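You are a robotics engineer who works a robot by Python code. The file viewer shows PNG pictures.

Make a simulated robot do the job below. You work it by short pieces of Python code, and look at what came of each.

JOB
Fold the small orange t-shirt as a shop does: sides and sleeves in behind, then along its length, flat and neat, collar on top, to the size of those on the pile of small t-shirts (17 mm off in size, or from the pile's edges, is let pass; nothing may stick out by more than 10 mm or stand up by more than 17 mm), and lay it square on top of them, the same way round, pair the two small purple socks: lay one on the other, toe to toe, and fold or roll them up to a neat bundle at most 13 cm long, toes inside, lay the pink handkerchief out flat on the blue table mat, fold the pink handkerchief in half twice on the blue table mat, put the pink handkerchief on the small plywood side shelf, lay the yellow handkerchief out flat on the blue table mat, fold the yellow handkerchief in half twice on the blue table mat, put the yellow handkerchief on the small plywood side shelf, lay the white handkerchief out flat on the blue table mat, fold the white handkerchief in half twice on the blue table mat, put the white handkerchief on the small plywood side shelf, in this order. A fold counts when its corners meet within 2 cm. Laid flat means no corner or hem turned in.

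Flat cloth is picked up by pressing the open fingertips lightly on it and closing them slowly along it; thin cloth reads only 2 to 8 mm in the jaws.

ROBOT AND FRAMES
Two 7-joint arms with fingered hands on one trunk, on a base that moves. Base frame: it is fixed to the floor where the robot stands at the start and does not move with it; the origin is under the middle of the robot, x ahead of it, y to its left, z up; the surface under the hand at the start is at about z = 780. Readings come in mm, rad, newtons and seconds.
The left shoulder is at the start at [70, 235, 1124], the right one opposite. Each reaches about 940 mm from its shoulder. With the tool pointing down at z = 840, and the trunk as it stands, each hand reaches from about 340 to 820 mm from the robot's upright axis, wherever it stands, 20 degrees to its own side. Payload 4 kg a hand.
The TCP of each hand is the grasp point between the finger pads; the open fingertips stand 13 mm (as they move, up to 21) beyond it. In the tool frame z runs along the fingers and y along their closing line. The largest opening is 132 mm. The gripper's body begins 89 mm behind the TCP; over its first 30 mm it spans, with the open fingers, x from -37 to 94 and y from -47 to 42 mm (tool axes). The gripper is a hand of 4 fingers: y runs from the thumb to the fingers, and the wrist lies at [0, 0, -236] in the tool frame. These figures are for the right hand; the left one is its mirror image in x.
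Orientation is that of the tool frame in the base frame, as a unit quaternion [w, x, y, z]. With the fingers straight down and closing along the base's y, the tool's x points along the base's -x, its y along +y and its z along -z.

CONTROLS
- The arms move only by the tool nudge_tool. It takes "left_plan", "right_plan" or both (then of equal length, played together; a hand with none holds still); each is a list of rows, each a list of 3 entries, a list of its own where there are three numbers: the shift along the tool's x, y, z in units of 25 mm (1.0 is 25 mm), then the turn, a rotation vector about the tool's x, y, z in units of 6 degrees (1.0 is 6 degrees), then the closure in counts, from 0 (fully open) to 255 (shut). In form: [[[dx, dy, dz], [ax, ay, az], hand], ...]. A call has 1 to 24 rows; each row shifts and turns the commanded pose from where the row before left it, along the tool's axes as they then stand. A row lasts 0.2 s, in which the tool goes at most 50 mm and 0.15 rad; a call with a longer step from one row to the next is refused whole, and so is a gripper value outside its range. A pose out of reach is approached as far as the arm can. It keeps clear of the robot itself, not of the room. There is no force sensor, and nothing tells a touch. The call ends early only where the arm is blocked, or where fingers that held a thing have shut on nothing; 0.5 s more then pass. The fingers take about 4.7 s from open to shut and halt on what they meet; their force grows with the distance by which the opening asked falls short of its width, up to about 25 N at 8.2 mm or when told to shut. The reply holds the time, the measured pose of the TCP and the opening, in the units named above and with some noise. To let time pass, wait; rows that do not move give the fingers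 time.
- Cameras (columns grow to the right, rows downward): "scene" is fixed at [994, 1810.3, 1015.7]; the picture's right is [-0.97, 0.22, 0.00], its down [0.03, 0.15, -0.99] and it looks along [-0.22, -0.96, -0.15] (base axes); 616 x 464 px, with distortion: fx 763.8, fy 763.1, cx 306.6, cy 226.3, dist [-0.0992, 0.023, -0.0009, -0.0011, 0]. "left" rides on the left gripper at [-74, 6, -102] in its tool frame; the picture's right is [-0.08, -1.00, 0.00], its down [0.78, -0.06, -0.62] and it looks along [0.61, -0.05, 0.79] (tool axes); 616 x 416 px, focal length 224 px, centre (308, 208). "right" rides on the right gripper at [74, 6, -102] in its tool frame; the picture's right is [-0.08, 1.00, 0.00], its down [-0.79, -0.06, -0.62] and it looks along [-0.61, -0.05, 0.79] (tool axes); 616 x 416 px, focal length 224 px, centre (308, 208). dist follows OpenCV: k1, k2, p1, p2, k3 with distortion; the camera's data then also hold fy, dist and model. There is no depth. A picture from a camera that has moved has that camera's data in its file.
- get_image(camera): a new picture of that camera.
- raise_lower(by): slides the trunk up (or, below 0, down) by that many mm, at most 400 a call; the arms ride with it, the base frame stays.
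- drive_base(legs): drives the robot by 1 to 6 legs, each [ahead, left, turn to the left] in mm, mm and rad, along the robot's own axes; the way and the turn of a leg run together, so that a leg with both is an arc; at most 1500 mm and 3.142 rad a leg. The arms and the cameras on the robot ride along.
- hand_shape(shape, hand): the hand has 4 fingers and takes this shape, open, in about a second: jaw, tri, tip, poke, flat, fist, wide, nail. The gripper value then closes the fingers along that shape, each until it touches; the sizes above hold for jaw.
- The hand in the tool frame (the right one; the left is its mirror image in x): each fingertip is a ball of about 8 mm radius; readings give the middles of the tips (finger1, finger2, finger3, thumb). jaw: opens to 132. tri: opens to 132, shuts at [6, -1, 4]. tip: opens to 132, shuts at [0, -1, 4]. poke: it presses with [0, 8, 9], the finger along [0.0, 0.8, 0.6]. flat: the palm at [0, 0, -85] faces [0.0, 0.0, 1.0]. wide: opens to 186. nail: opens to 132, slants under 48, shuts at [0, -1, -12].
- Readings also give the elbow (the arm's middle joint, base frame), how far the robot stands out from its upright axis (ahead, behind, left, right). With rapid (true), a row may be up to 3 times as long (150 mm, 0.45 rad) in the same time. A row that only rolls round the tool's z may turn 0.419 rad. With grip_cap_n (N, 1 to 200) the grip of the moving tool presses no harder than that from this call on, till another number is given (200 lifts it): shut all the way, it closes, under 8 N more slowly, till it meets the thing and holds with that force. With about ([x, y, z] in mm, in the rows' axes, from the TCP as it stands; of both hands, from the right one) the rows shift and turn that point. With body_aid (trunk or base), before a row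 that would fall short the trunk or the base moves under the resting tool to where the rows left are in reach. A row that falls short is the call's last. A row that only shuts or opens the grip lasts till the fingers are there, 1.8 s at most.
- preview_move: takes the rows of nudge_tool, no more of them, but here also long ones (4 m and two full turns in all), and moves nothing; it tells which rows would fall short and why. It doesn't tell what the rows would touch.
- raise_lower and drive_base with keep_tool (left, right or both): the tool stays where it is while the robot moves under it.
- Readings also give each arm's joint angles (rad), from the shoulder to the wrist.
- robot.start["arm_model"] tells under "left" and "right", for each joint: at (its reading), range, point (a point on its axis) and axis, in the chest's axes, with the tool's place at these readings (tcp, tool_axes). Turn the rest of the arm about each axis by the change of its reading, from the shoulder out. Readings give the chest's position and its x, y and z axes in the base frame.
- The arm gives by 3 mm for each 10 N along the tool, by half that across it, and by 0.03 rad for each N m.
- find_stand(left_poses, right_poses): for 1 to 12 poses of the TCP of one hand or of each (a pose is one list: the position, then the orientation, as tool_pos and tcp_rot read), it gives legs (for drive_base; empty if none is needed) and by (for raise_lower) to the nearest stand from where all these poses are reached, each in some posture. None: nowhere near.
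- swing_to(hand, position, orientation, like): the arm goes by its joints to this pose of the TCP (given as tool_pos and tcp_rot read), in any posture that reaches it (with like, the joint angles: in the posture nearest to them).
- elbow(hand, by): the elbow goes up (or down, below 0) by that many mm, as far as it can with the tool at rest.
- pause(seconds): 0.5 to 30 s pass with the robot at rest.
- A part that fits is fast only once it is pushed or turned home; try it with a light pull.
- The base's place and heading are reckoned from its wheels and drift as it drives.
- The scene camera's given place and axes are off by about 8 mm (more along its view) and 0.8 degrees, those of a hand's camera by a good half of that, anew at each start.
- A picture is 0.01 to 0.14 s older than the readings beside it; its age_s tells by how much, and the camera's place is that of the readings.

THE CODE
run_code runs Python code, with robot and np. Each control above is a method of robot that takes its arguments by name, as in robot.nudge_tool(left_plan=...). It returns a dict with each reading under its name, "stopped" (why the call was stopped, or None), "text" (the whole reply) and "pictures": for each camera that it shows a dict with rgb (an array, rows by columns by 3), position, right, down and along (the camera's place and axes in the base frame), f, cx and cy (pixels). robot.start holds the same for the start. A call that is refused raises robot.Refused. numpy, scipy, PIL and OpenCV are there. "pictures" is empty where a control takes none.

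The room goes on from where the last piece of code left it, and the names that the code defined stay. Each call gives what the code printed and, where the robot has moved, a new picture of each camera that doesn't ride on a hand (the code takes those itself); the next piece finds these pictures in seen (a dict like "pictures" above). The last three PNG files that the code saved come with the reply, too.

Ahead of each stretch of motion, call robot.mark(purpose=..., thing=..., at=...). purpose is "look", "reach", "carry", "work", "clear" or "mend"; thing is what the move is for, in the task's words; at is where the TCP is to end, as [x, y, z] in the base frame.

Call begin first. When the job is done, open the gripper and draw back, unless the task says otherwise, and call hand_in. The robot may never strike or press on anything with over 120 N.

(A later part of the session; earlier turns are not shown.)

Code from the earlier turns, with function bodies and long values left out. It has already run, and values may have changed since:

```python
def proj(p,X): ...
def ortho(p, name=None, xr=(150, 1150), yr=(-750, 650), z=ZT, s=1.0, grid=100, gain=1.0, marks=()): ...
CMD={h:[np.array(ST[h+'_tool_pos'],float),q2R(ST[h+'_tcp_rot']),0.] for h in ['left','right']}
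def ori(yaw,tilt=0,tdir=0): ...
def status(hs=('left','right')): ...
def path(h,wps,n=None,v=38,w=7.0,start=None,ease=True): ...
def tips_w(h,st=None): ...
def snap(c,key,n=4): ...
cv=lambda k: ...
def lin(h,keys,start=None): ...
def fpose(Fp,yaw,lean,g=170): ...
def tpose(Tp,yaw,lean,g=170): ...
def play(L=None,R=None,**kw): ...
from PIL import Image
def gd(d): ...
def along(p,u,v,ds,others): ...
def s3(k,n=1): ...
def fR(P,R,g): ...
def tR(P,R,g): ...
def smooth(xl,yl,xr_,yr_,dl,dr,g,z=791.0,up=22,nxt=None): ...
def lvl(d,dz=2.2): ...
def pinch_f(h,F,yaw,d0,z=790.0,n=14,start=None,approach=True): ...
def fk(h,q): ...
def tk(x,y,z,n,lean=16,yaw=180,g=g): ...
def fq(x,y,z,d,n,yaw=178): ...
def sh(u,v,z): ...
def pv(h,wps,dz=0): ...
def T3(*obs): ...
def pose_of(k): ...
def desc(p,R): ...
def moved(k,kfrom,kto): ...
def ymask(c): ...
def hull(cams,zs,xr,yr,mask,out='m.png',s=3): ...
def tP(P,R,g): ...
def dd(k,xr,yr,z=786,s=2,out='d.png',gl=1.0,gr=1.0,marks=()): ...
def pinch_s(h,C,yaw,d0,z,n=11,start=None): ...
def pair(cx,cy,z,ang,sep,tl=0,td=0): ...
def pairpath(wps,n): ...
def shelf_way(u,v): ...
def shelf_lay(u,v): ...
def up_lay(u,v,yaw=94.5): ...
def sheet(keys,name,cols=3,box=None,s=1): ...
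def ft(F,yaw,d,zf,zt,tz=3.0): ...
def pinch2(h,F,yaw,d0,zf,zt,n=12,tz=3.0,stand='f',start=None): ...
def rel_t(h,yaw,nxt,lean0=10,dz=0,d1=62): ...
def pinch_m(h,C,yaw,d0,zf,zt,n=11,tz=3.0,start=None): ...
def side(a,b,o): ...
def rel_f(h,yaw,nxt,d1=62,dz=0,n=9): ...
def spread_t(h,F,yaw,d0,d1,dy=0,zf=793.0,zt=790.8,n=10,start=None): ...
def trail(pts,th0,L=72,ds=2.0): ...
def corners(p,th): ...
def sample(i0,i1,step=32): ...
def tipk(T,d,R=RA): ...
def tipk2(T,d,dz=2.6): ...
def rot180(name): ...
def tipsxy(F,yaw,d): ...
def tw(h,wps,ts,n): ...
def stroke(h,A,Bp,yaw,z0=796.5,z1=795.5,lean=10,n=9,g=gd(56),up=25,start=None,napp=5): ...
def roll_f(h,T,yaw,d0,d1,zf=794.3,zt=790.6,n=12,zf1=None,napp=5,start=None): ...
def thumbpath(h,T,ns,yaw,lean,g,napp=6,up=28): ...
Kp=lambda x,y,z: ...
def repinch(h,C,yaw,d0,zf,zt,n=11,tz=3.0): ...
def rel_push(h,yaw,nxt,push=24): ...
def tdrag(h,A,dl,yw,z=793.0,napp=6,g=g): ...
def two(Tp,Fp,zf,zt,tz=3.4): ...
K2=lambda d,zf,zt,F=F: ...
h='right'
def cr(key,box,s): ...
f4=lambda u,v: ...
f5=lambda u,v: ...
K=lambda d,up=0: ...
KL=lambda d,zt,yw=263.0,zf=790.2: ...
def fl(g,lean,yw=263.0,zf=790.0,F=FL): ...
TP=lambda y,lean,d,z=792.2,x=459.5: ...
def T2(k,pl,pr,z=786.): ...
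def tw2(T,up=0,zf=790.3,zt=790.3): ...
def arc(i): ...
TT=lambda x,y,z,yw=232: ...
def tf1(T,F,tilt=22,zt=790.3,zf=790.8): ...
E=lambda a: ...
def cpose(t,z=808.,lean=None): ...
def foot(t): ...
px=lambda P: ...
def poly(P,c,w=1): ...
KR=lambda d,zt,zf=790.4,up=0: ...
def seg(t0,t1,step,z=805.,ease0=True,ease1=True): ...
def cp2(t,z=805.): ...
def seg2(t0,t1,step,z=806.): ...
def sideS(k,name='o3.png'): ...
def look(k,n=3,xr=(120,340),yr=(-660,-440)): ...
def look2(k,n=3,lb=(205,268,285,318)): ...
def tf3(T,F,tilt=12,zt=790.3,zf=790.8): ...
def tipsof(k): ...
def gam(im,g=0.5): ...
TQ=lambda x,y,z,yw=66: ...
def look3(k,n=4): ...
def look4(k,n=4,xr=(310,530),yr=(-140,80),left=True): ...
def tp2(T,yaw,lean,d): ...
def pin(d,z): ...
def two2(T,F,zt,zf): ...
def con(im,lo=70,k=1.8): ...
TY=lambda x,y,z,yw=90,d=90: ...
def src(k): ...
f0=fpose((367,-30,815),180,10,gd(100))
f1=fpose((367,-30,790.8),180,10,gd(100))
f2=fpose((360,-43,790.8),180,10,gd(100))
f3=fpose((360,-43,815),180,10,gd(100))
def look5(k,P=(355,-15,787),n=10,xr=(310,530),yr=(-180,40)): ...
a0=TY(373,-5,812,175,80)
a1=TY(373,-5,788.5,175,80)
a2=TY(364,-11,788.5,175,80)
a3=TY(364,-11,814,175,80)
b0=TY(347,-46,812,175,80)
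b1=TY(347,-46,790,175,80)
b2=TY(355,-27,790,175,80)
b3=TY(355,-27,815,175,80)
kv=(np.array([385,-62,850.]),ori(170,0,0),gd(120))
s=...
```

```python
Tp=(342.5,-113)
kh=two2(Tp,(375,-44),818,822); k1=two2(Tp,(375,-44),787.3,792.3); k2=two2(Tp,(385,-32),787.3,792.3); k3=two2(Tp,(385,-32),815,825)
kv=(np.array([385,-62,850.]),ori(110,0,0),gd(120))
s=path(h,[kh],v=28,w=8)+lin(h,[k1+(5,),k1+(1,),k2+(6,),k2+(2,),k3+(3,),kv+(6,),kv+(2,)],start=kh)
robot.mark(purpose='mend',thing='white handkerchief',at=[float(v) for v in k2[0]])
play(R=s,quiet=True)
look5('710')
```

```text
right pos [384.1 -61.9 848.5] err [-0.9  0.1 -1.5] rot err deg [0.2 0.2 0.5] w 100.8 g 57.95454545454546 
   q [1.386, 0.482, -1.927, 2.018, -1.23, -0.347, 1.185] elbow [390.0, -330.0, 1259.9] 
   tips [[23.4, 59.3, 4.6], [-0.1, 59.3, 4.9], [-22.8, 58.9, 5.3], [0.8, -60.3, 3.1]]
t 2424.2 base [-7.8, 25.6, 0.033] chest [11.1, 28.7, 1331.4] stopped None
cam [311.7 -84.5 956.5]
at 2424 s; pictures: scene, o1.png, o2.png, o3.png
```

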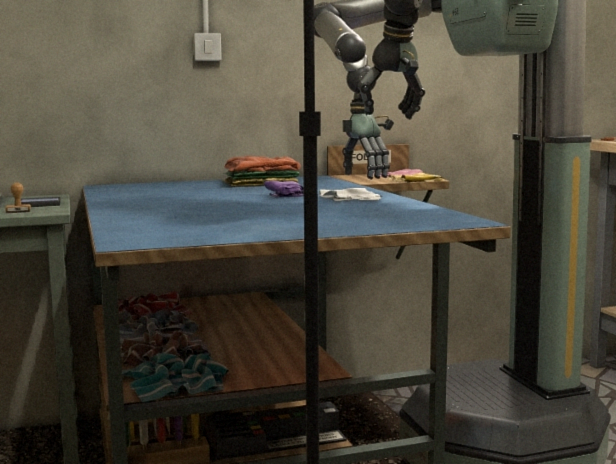

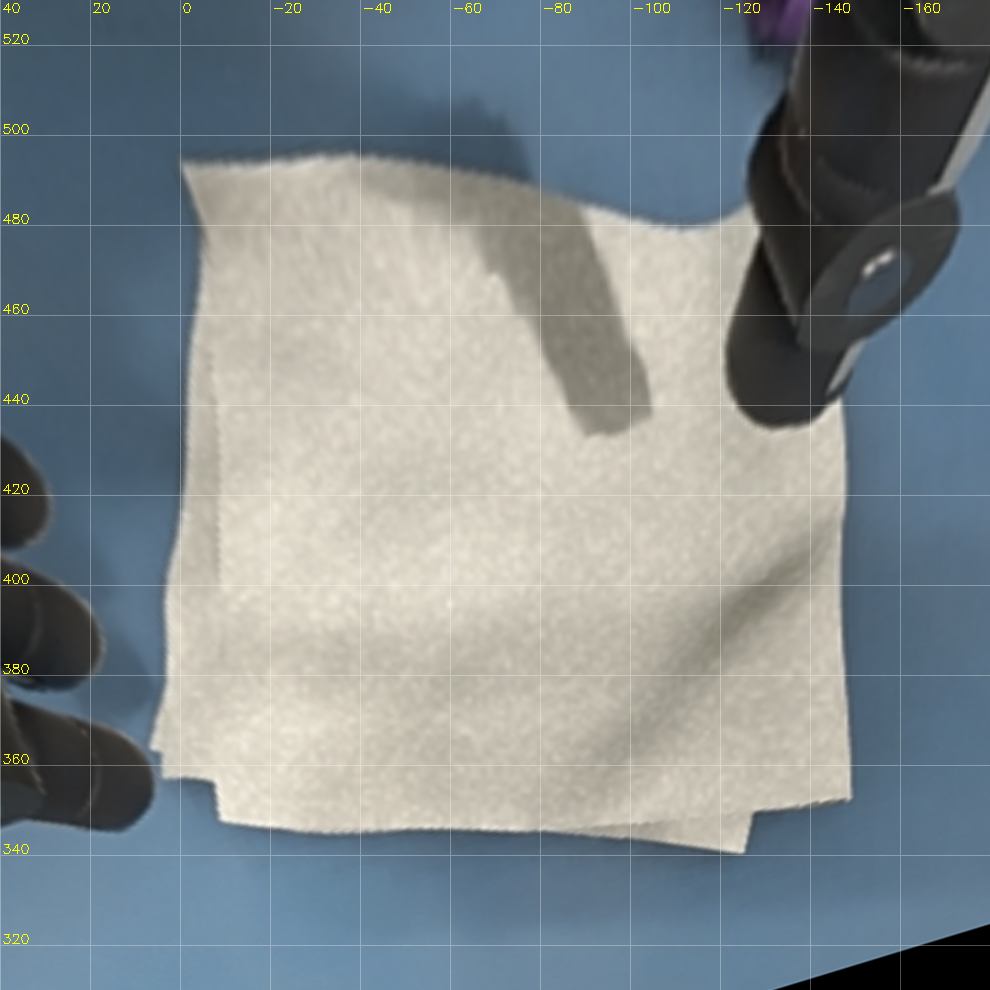

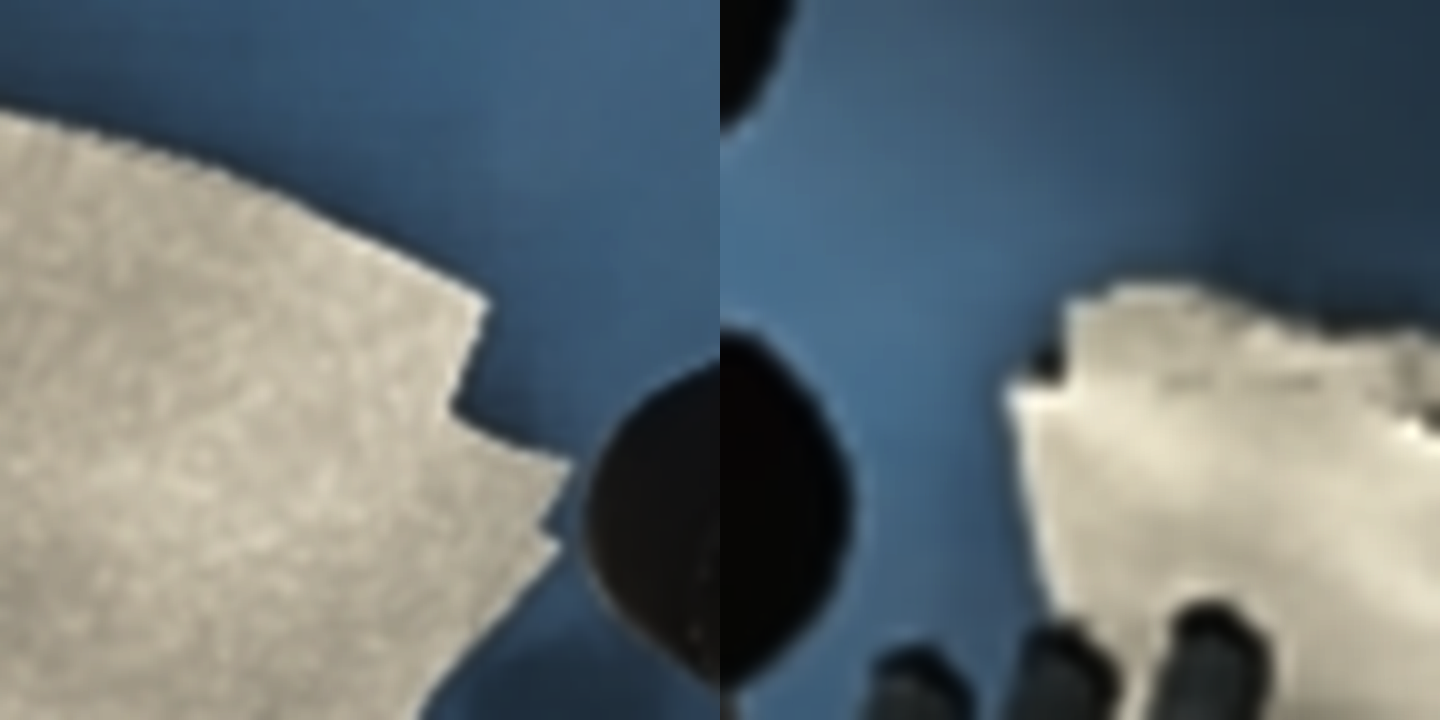

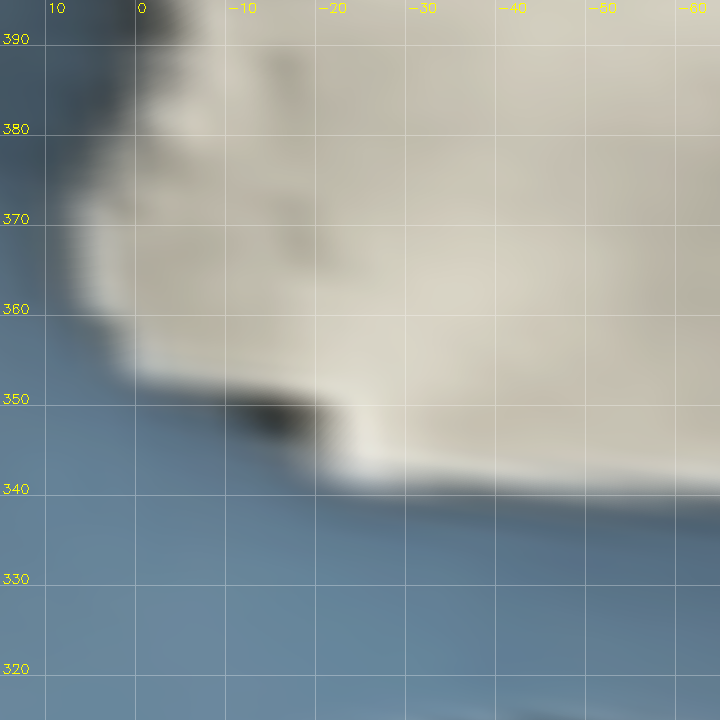

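```python
Tp=(420,1)
kh=tf1(Tp,(368,-34),16,zt=818,zf=818); k1=tf1(Tp,(368,-34),16,zt=787.8,zf=790); k2=tf1(Tp,(377,-20),16,zt=787.8,zf=790)
print(tipsof(k1),tipsof(k2))
s=path(h,[kh],v=28,w=8)+lin(h,[kh+(1,),k1+(5,),k1+(1,),k2+(6,),k2+(2,)],start=kh)
robot.mark(purpose='mend',thing='white handkerchief',at=[float(v) for v in k2[0]])
play(R=s,quiet=True); print(tips_w(h))
look5('711',n=6)
```

```text
[[368. -34. 790.]
 [364. -12. 795.]
 [359.  10. 801.]
 [420.   1. 788.]] [[377. -20. 790.]
 [379.   2. 795.]
 [380.  25. 799.]
 [420.   1. 788.]]
[[375.8 -22.1 792.3]
 [377.3   1.1 798. ]
 [377.4  23.7 801.5]
 [411.2  -1.  792.6]]
right pos [396.7  -0.7 798.2] err [-2.7 -1.5  2.7] rot err deg [-0.3  0.2  0.5] w 21.3 g 208.63912342355934 
   q [1.335, 0.412, -2.007, 1.714, -0.915, -0.052, -0.246] elbow [392.9, -307.9, 1241.1] 
   tips [[23.4, 18.9, 5.2], [-0.5, 19.0, 4.3], [-23.3, 20.1, 5.6], [0.5, -15.3, 2.5]]
t 2430.7 base [-7.8, 25.6, 0.033] chest [9.3, 28.3, 1331.7] stopped None
cam [407.4 -96.  888. ]
at 2431 s; pictures: scene, o1.png, o2.png, o3.png
```

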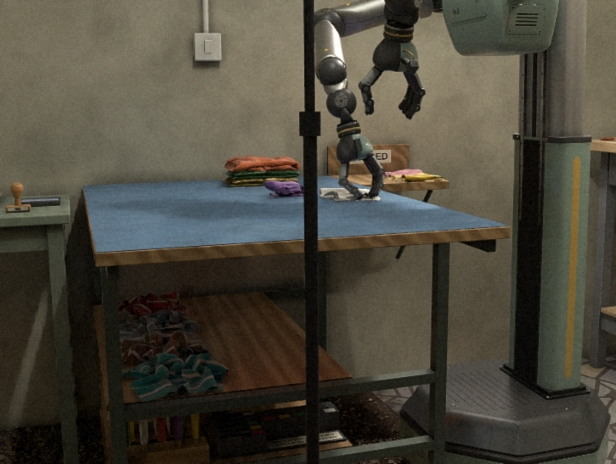

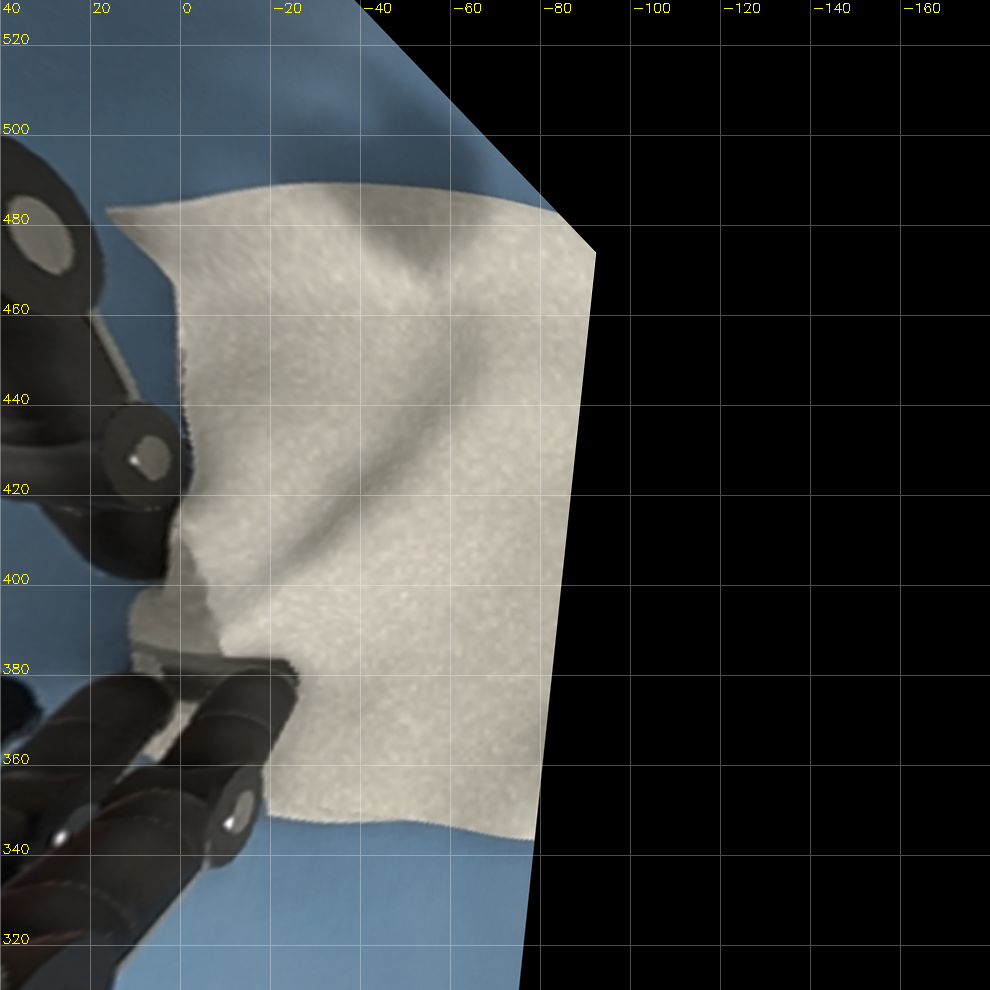

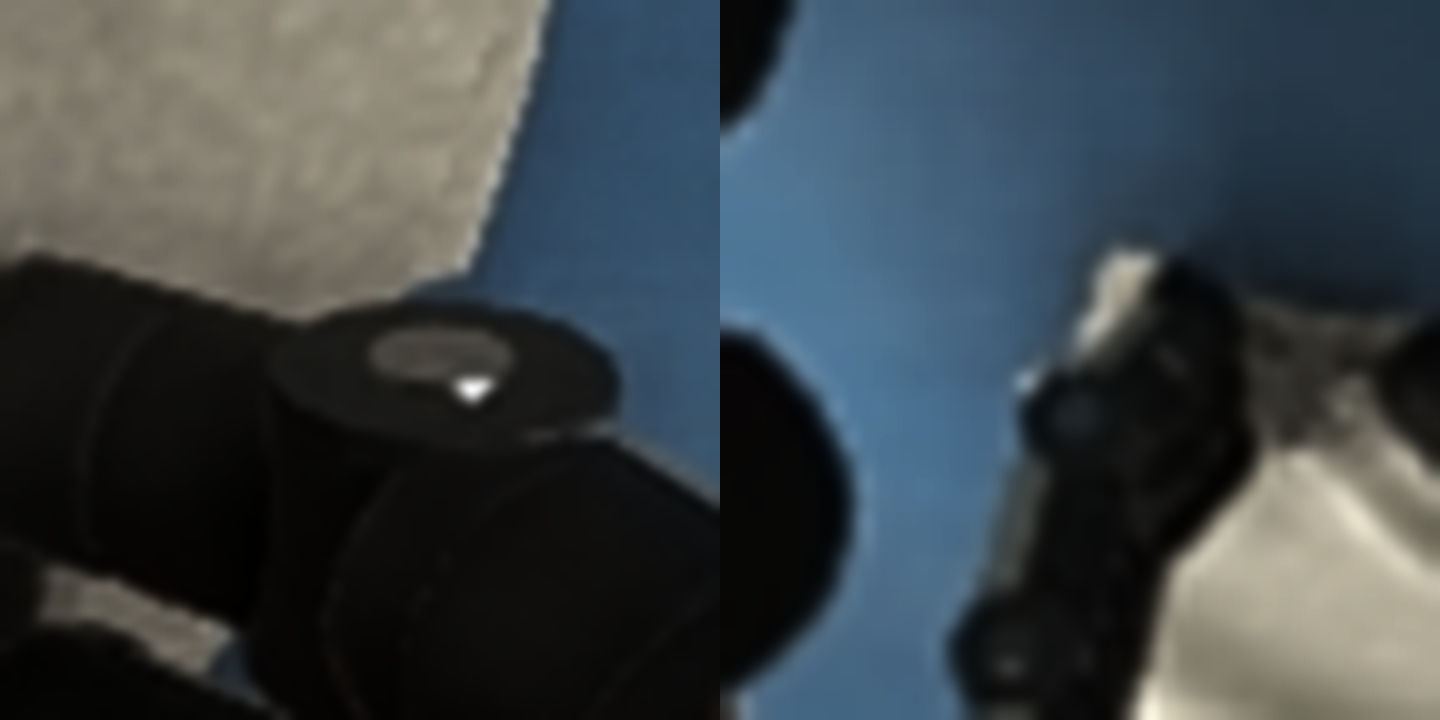

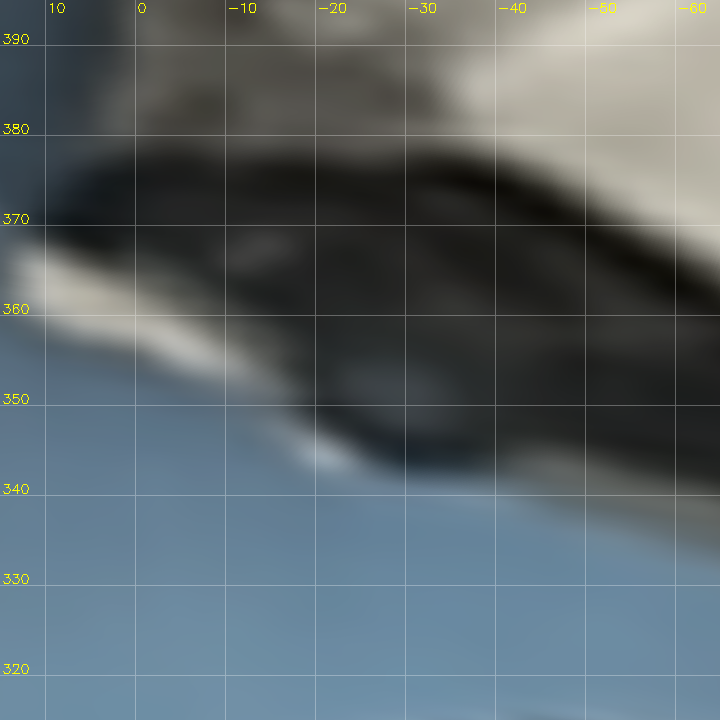

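```python
k3=(k2[0]+[0,0,30],k2[1],k2[2]); kv=(np.array([385,-58,850.]),ori(165,0,0),gd(120))
s=lin(h,[k3+(4,),kv+(7,),kv+(3,)])
robot.mark(purpose='clear',thing='white handkerchief',at=[float(v) for v in kv[0]])
play(R=s,quiet=True)
look5('712')
```

```text
right pos [384.5 -57.7 848.4] err [-0.5  0.3 -1.6] rot err deg [ 0.1 -0.1  0. ] w 97.6 g 57.95454545454546 
   q [1.463, 0.436, -2.023, 2.025, -1.154, -0.316, 0.269] elbow [398.9, -316.0, 1280.9] 
   tips [[23.3, 58.3, 6.7], [-1.2, 57.9, 6.1], [-23.1, 59.3, 4.8], [0.1, -59.0, 3.9]]
t 2434.1 base [-7.7, 25.6, 0.033] chest [11.1, 28.9, 1330.4] stopped None
cam [ 359.6 -128.9  956.4]
at 2434 s; pictures: scene, o1.png, o2.png, o3.png
```

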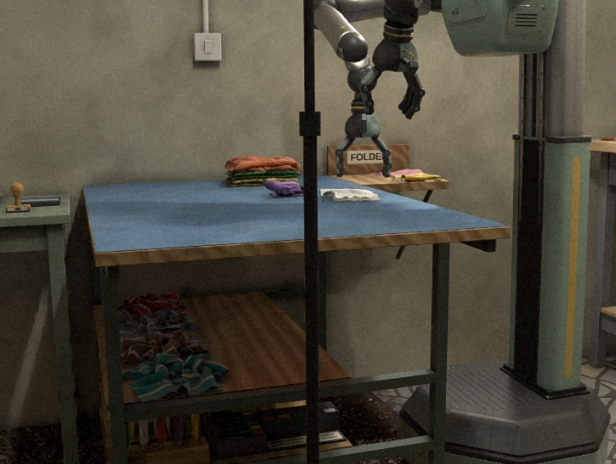

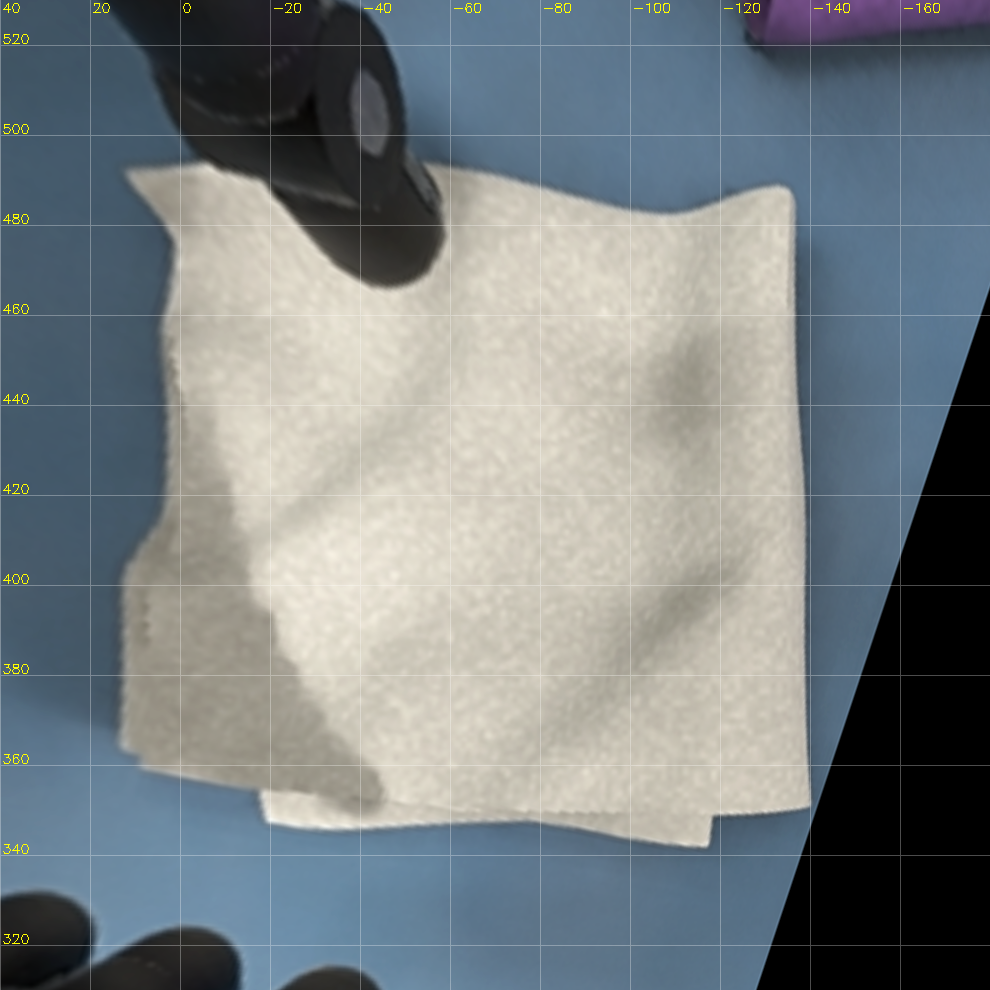

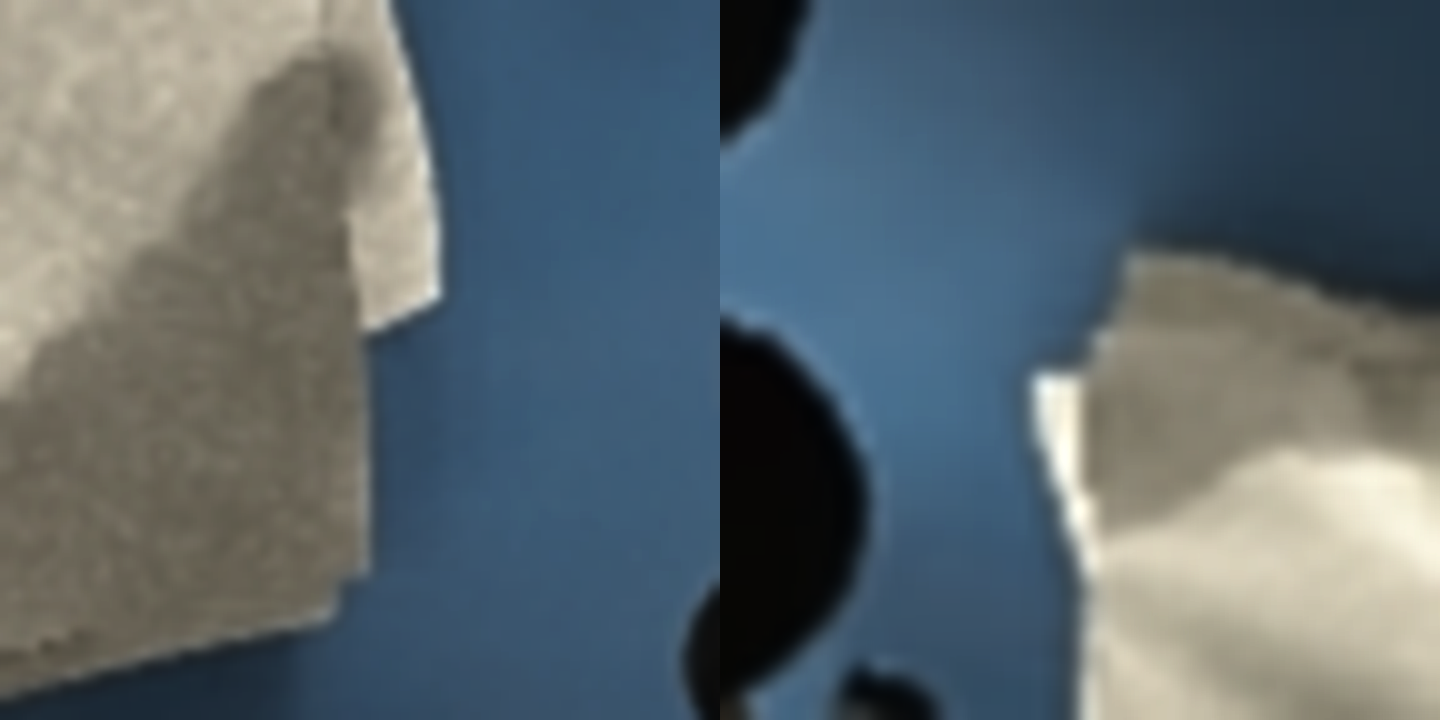

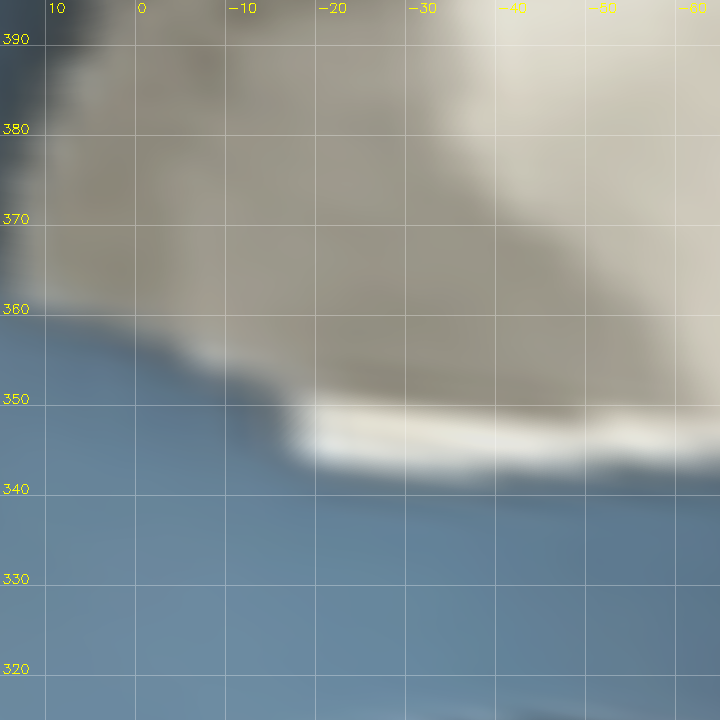

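```python
yw=91; F=np.array([420,-99,792.5])
ka=fpose(F+[0,0,22],yw,-5,gd(64))
s=path(h,[ka],v=28,w=8)+[ka]+lin(h,[fpose(F,yw,-4,gd(64))+(4,),fpose(F,yw,-6,gd(50))+(4,),fpose(F,yw,-8,gd(36))+(4,),fpose(F+[0,0,1],yw,-7,gd(24))+(4,),fpose(F+[0,0,2],yw,-3,255)+(3,)],start=ka); s+=[s[-1]]*3
robot.mark(purpose='mend',thing='white handkerchief',at=[float(v) for v in s[-1][0]])
play(R=s,quiet=True)
look4('713',3,xr=(310,530),yr=(-180,40))
```

```text
right pos [ 420.  -107.   798.4] err [-0.1  0.5 -0.7] rot err deg [0.1 0.2 0.2] w 5.6 g 255.0 
   q [1.279, 0.632, -1.922, 1.862, -1.068, -0.36, 1.182] elbow [359.9, -378.0, 1235.0] 
   tips [[22.9, 6.3, 3.0], [-0.4, 10.8, 5.4], [-22.8, 4.1, 3.5], [0.2, -7.7, 0.9]]
t 2442.3 base [-7.8, 25.6, 0.033] chest [10.9, 28.4, 1332.4] stopped None
[[ 397.  -101.   795.8]
 [ 420.2  -95.9  793.6]
 [ 442.7 -102.3  795. ]
 [ 419.9 -114.6  797.1]]
cam [ 344.5 -109.8  906.6]
at 2442 s; pictures: scene, o1.png, o2.png, o3.png
```

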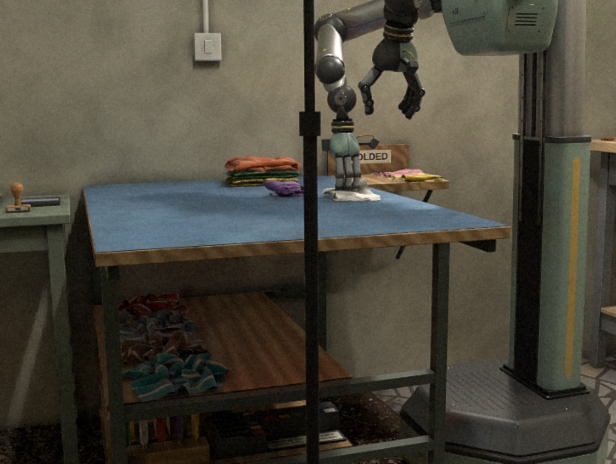

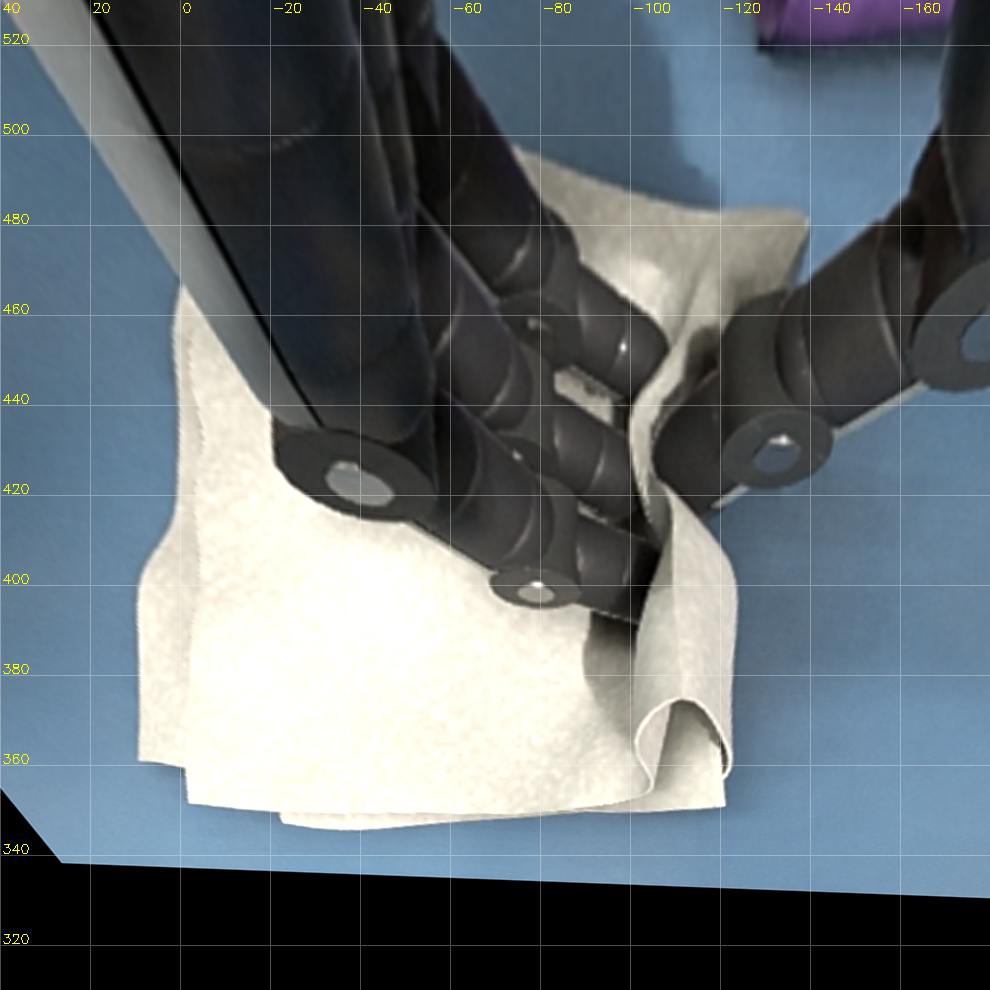

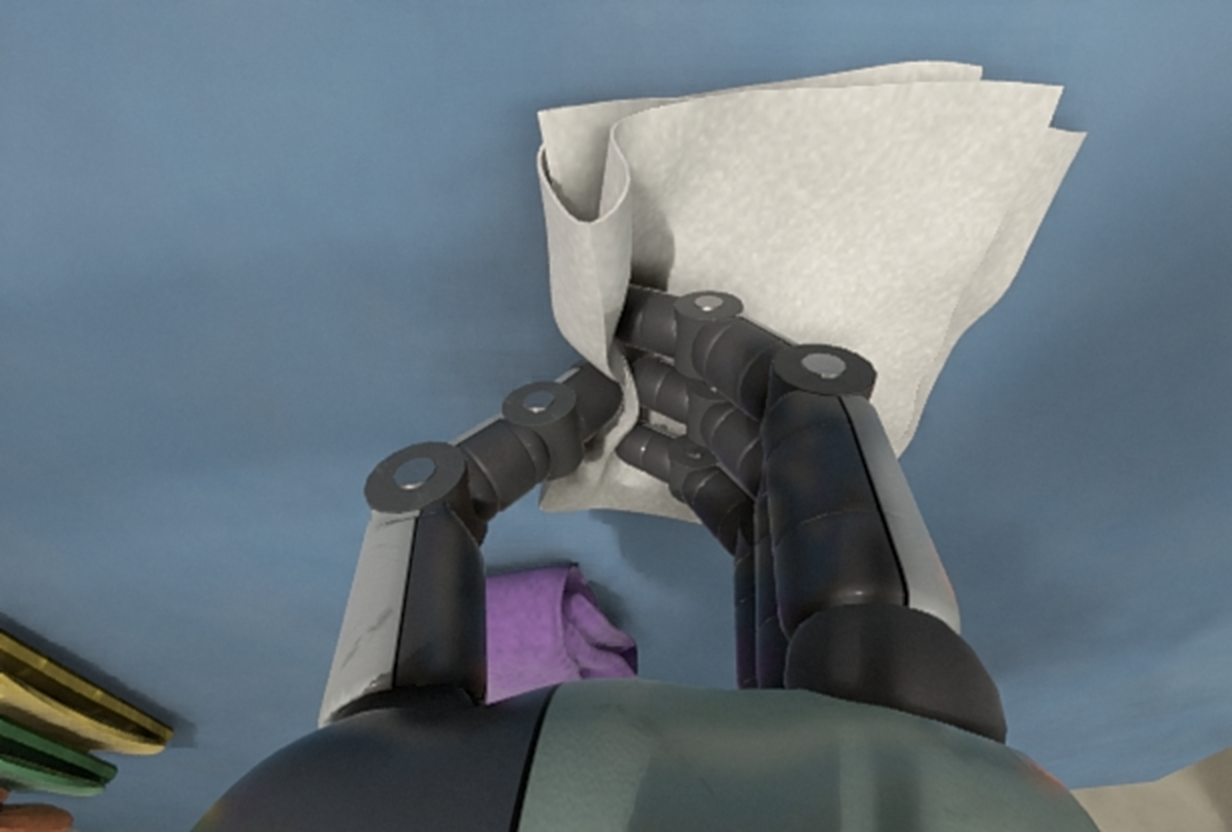

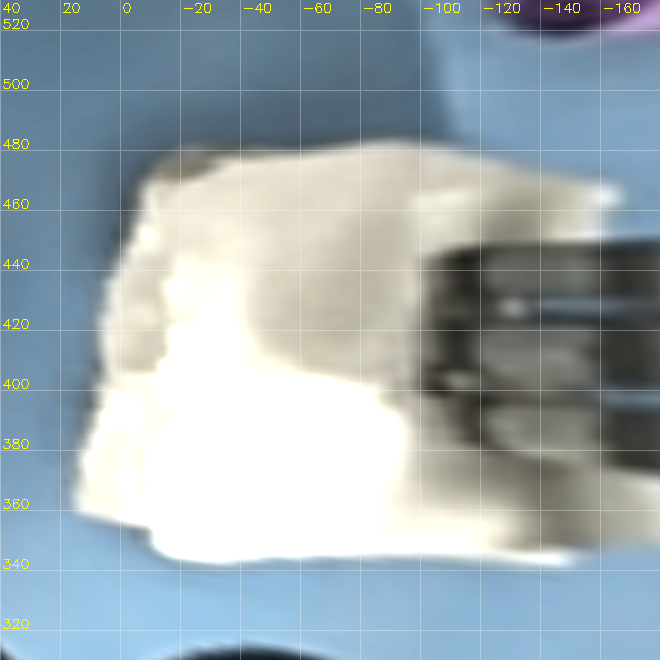

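```python
P=CMD[h][0].copy(); Rv=ori(91,0,0)
g=(np.array([420,-100,930.]),Rv,255)
s=path(h,[(P+[0,10,45],ori(91,-2,91),255),(P+[0,18,95],Rv,255),g],n=14)
robot.mark(purpose='mend',thing='white handkerchief',at=[float(v) for v in g[0]])
play(R=s+[s[-1]]*2,quiet=True)
status(('right',)); s3('714',6)
gam(cr('R714',(160,0,480,280),4),0.8).save('o1.png'); cr('S714',(300,125,390,215),11).save('o2.png'); gam(cr('L714',(220,160,360,280),8),1.0).rotate(180).save('o3.png')
```

```text
right pos [418.8 -99.4 929.1] err [-1.2  0.6 -0.9] rot err deg [-0.2 -0.1  0.1] w 1.4 g 255 
   q [1.632, 0.597, -1.932, 2.121, -1.265, -0.14, 1.511] elbow [381.1, -366.0, 1336.1] 
   tips [[22.4, 4.0, 3.4], [-0.1, 11.5, 6.2], [-22.4, 4.2, 3.4], [0.2, -6.4, 1.6]]
t 2445.7 base [-7.8, 25.6, 0.033] chest [11.2, 28.8, 1329.4] stopped None
at 2447 s; pictures: scene, o1.png, o2.png, o3.png
```

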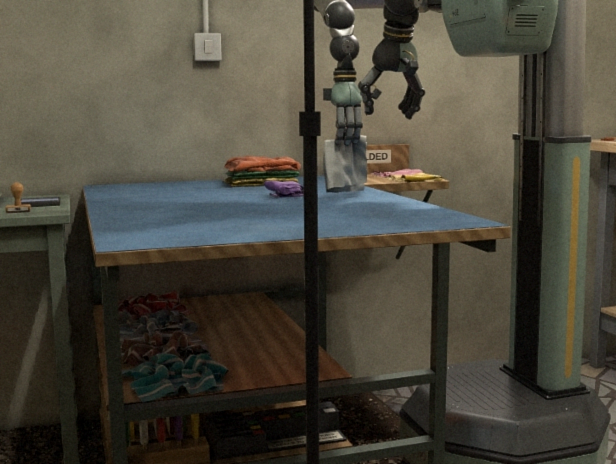

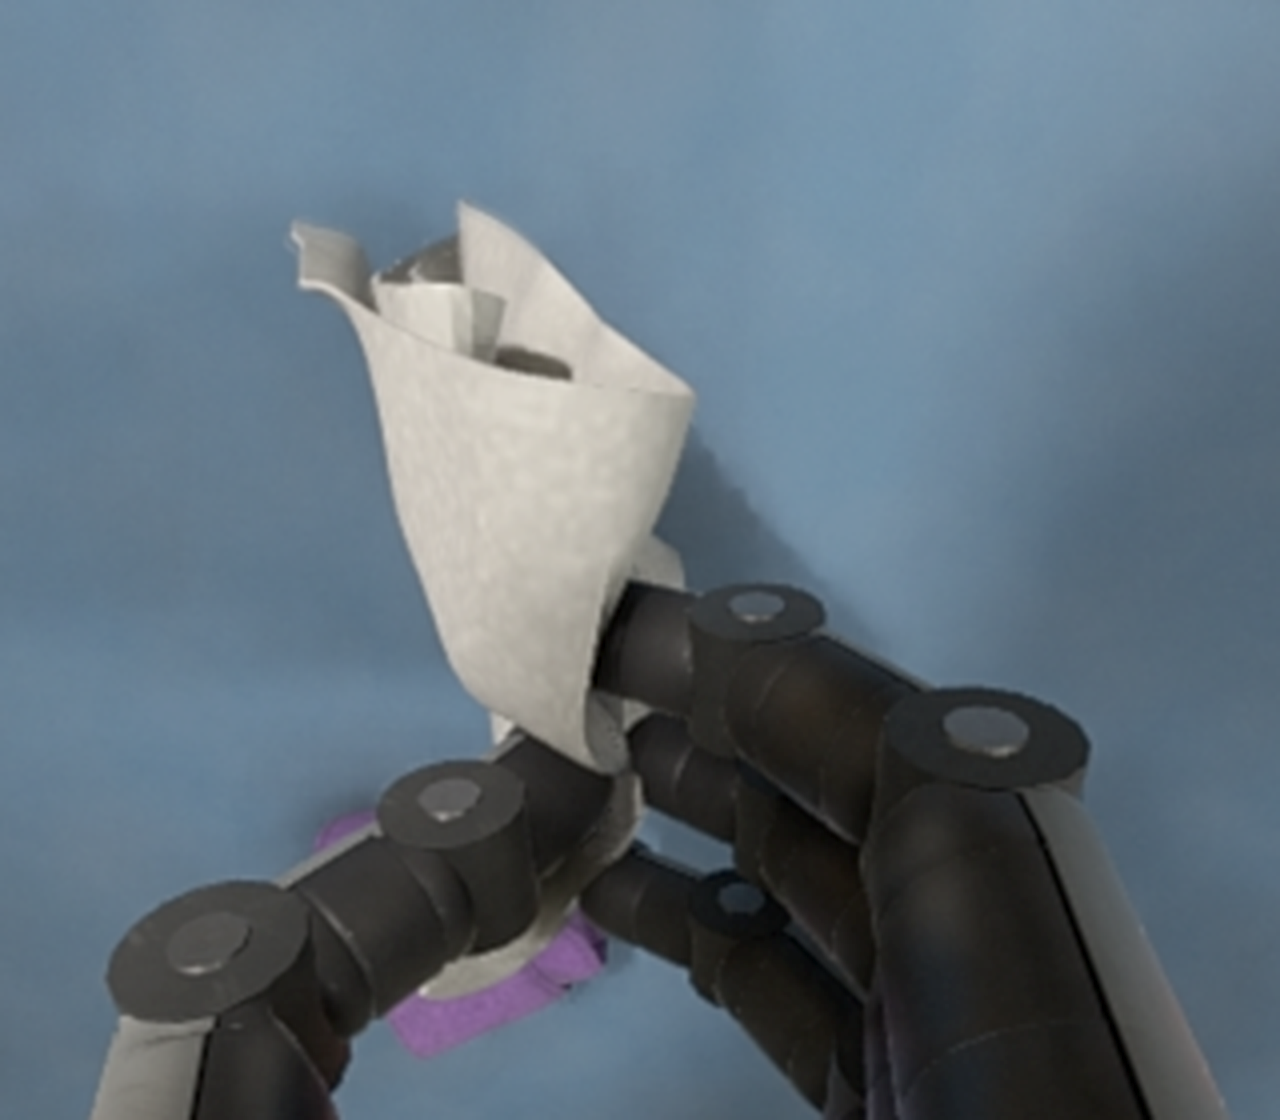

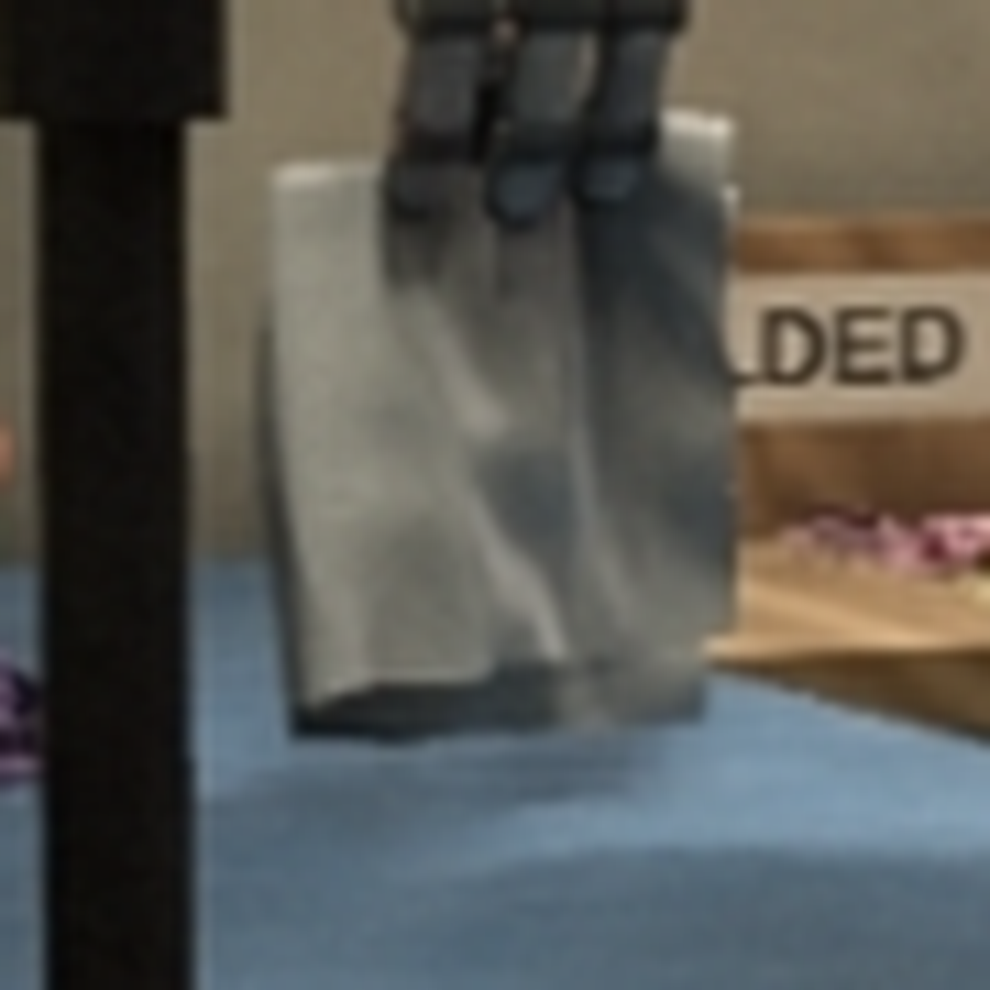

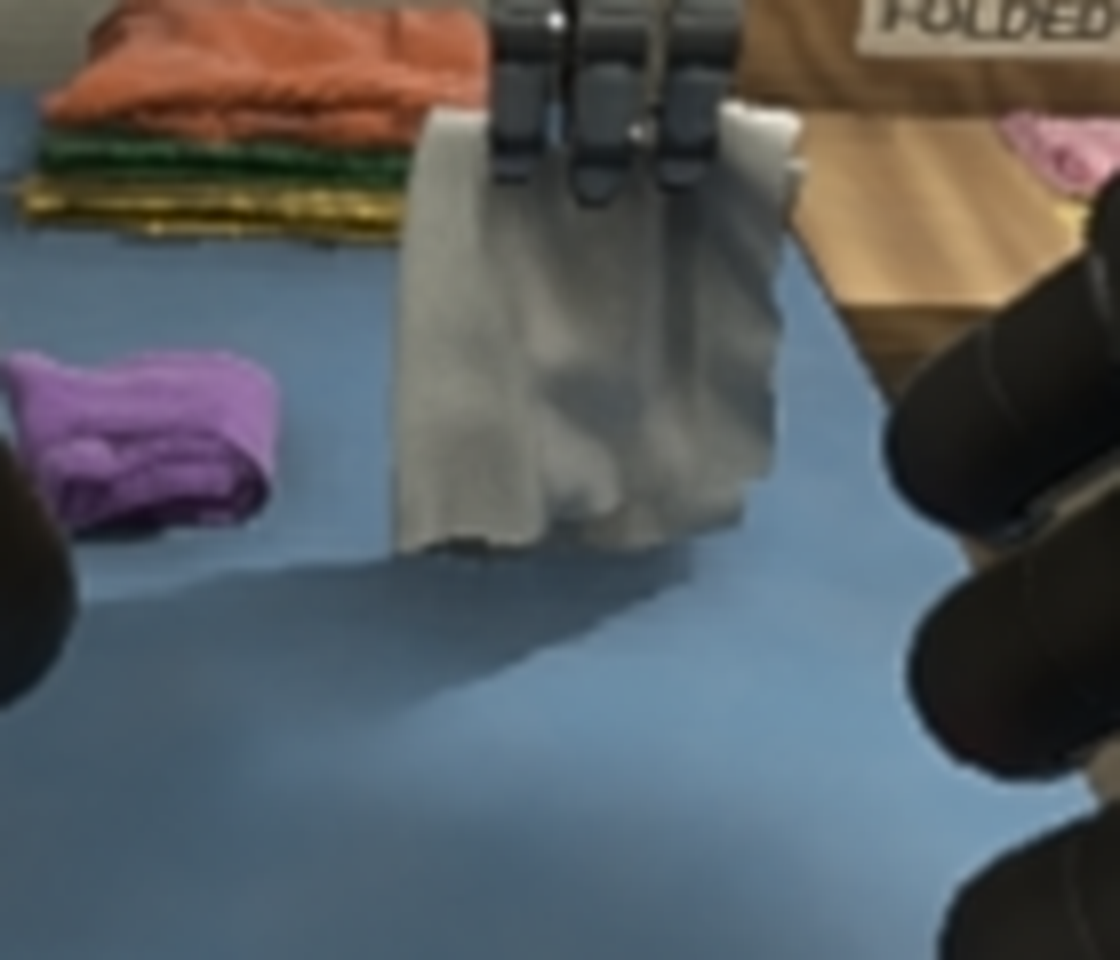

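```python
s=path(h,[(np.array([420,-95,911.]),Rv,255),(np.array([420,-45,862.]),Rv,255),(np.array([420,6,824.]),ori(91,5,271),255),(np.array([420,38,804.]),ori(91,10,271),255)],v=20)
robot.mark(purpose='mend',thing='white handkerchief',at=[float(v) for v in s[-1][0]])
play(R=s,quiet=True); snap('right','R715a',1)
T=np.array([420,32.,800.])
k1=tpose(T+[0,2,-1],91,3,gd(40)); k2=tpose(T+[0,6,-3],91,5,gd(66)); k3=tpose(T+[0,28,-4],91,8,gd(70)); k4=tpose(T+[0,30,35],91,6,gd(90))
kv=(np.array([392,-20,856.]),ori(120,0,0),gd(120))
s=lin(h,[k1+(4,),k2+(4,),k3+(5,),k4+(3,)])+path(h,[kv],start=k4,v=28)+[kv]*2
robot.mark(purpose='clear',thing='white handkerchief',at=[float(v) for v in s[-1][0]])
play(R=s,quiet=True)
look4('715',4,xr=(310,530),yr=(-130,90))
```

```text
right pos [390.8 -18.9 854.6] err [-1.2  1.1 -1.4] rot err deg [0.1 0.1 0.1] w 100.4 g 57.95454545454546 
   q [1.51, 0.305, -2.044, 1.96, -1.131, -0.246, 1.124] elbow [412.0, -272.0, 1293.9] 
   tips [[23.1, 58.2, 4.8], [-0.6, 59.2, 6.2], [-23.0, 58.7, 4.9], [0.8, -59.3, 4.1]]
t 2455.5 base [-7.8, 25.6, 0.033] chest [11.2, 29.1, 1330.7] stopped None
[[341.6  19.8 850. ]
 [361.6  32.6 848.5]
 [381.2  43.4 849.8]
 [419.9 -70.6 850.4]]
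cam [323.2 -52.4 962.9]
at 2456 s; pictures: scene, o1.png, o2.png, o3.png
```

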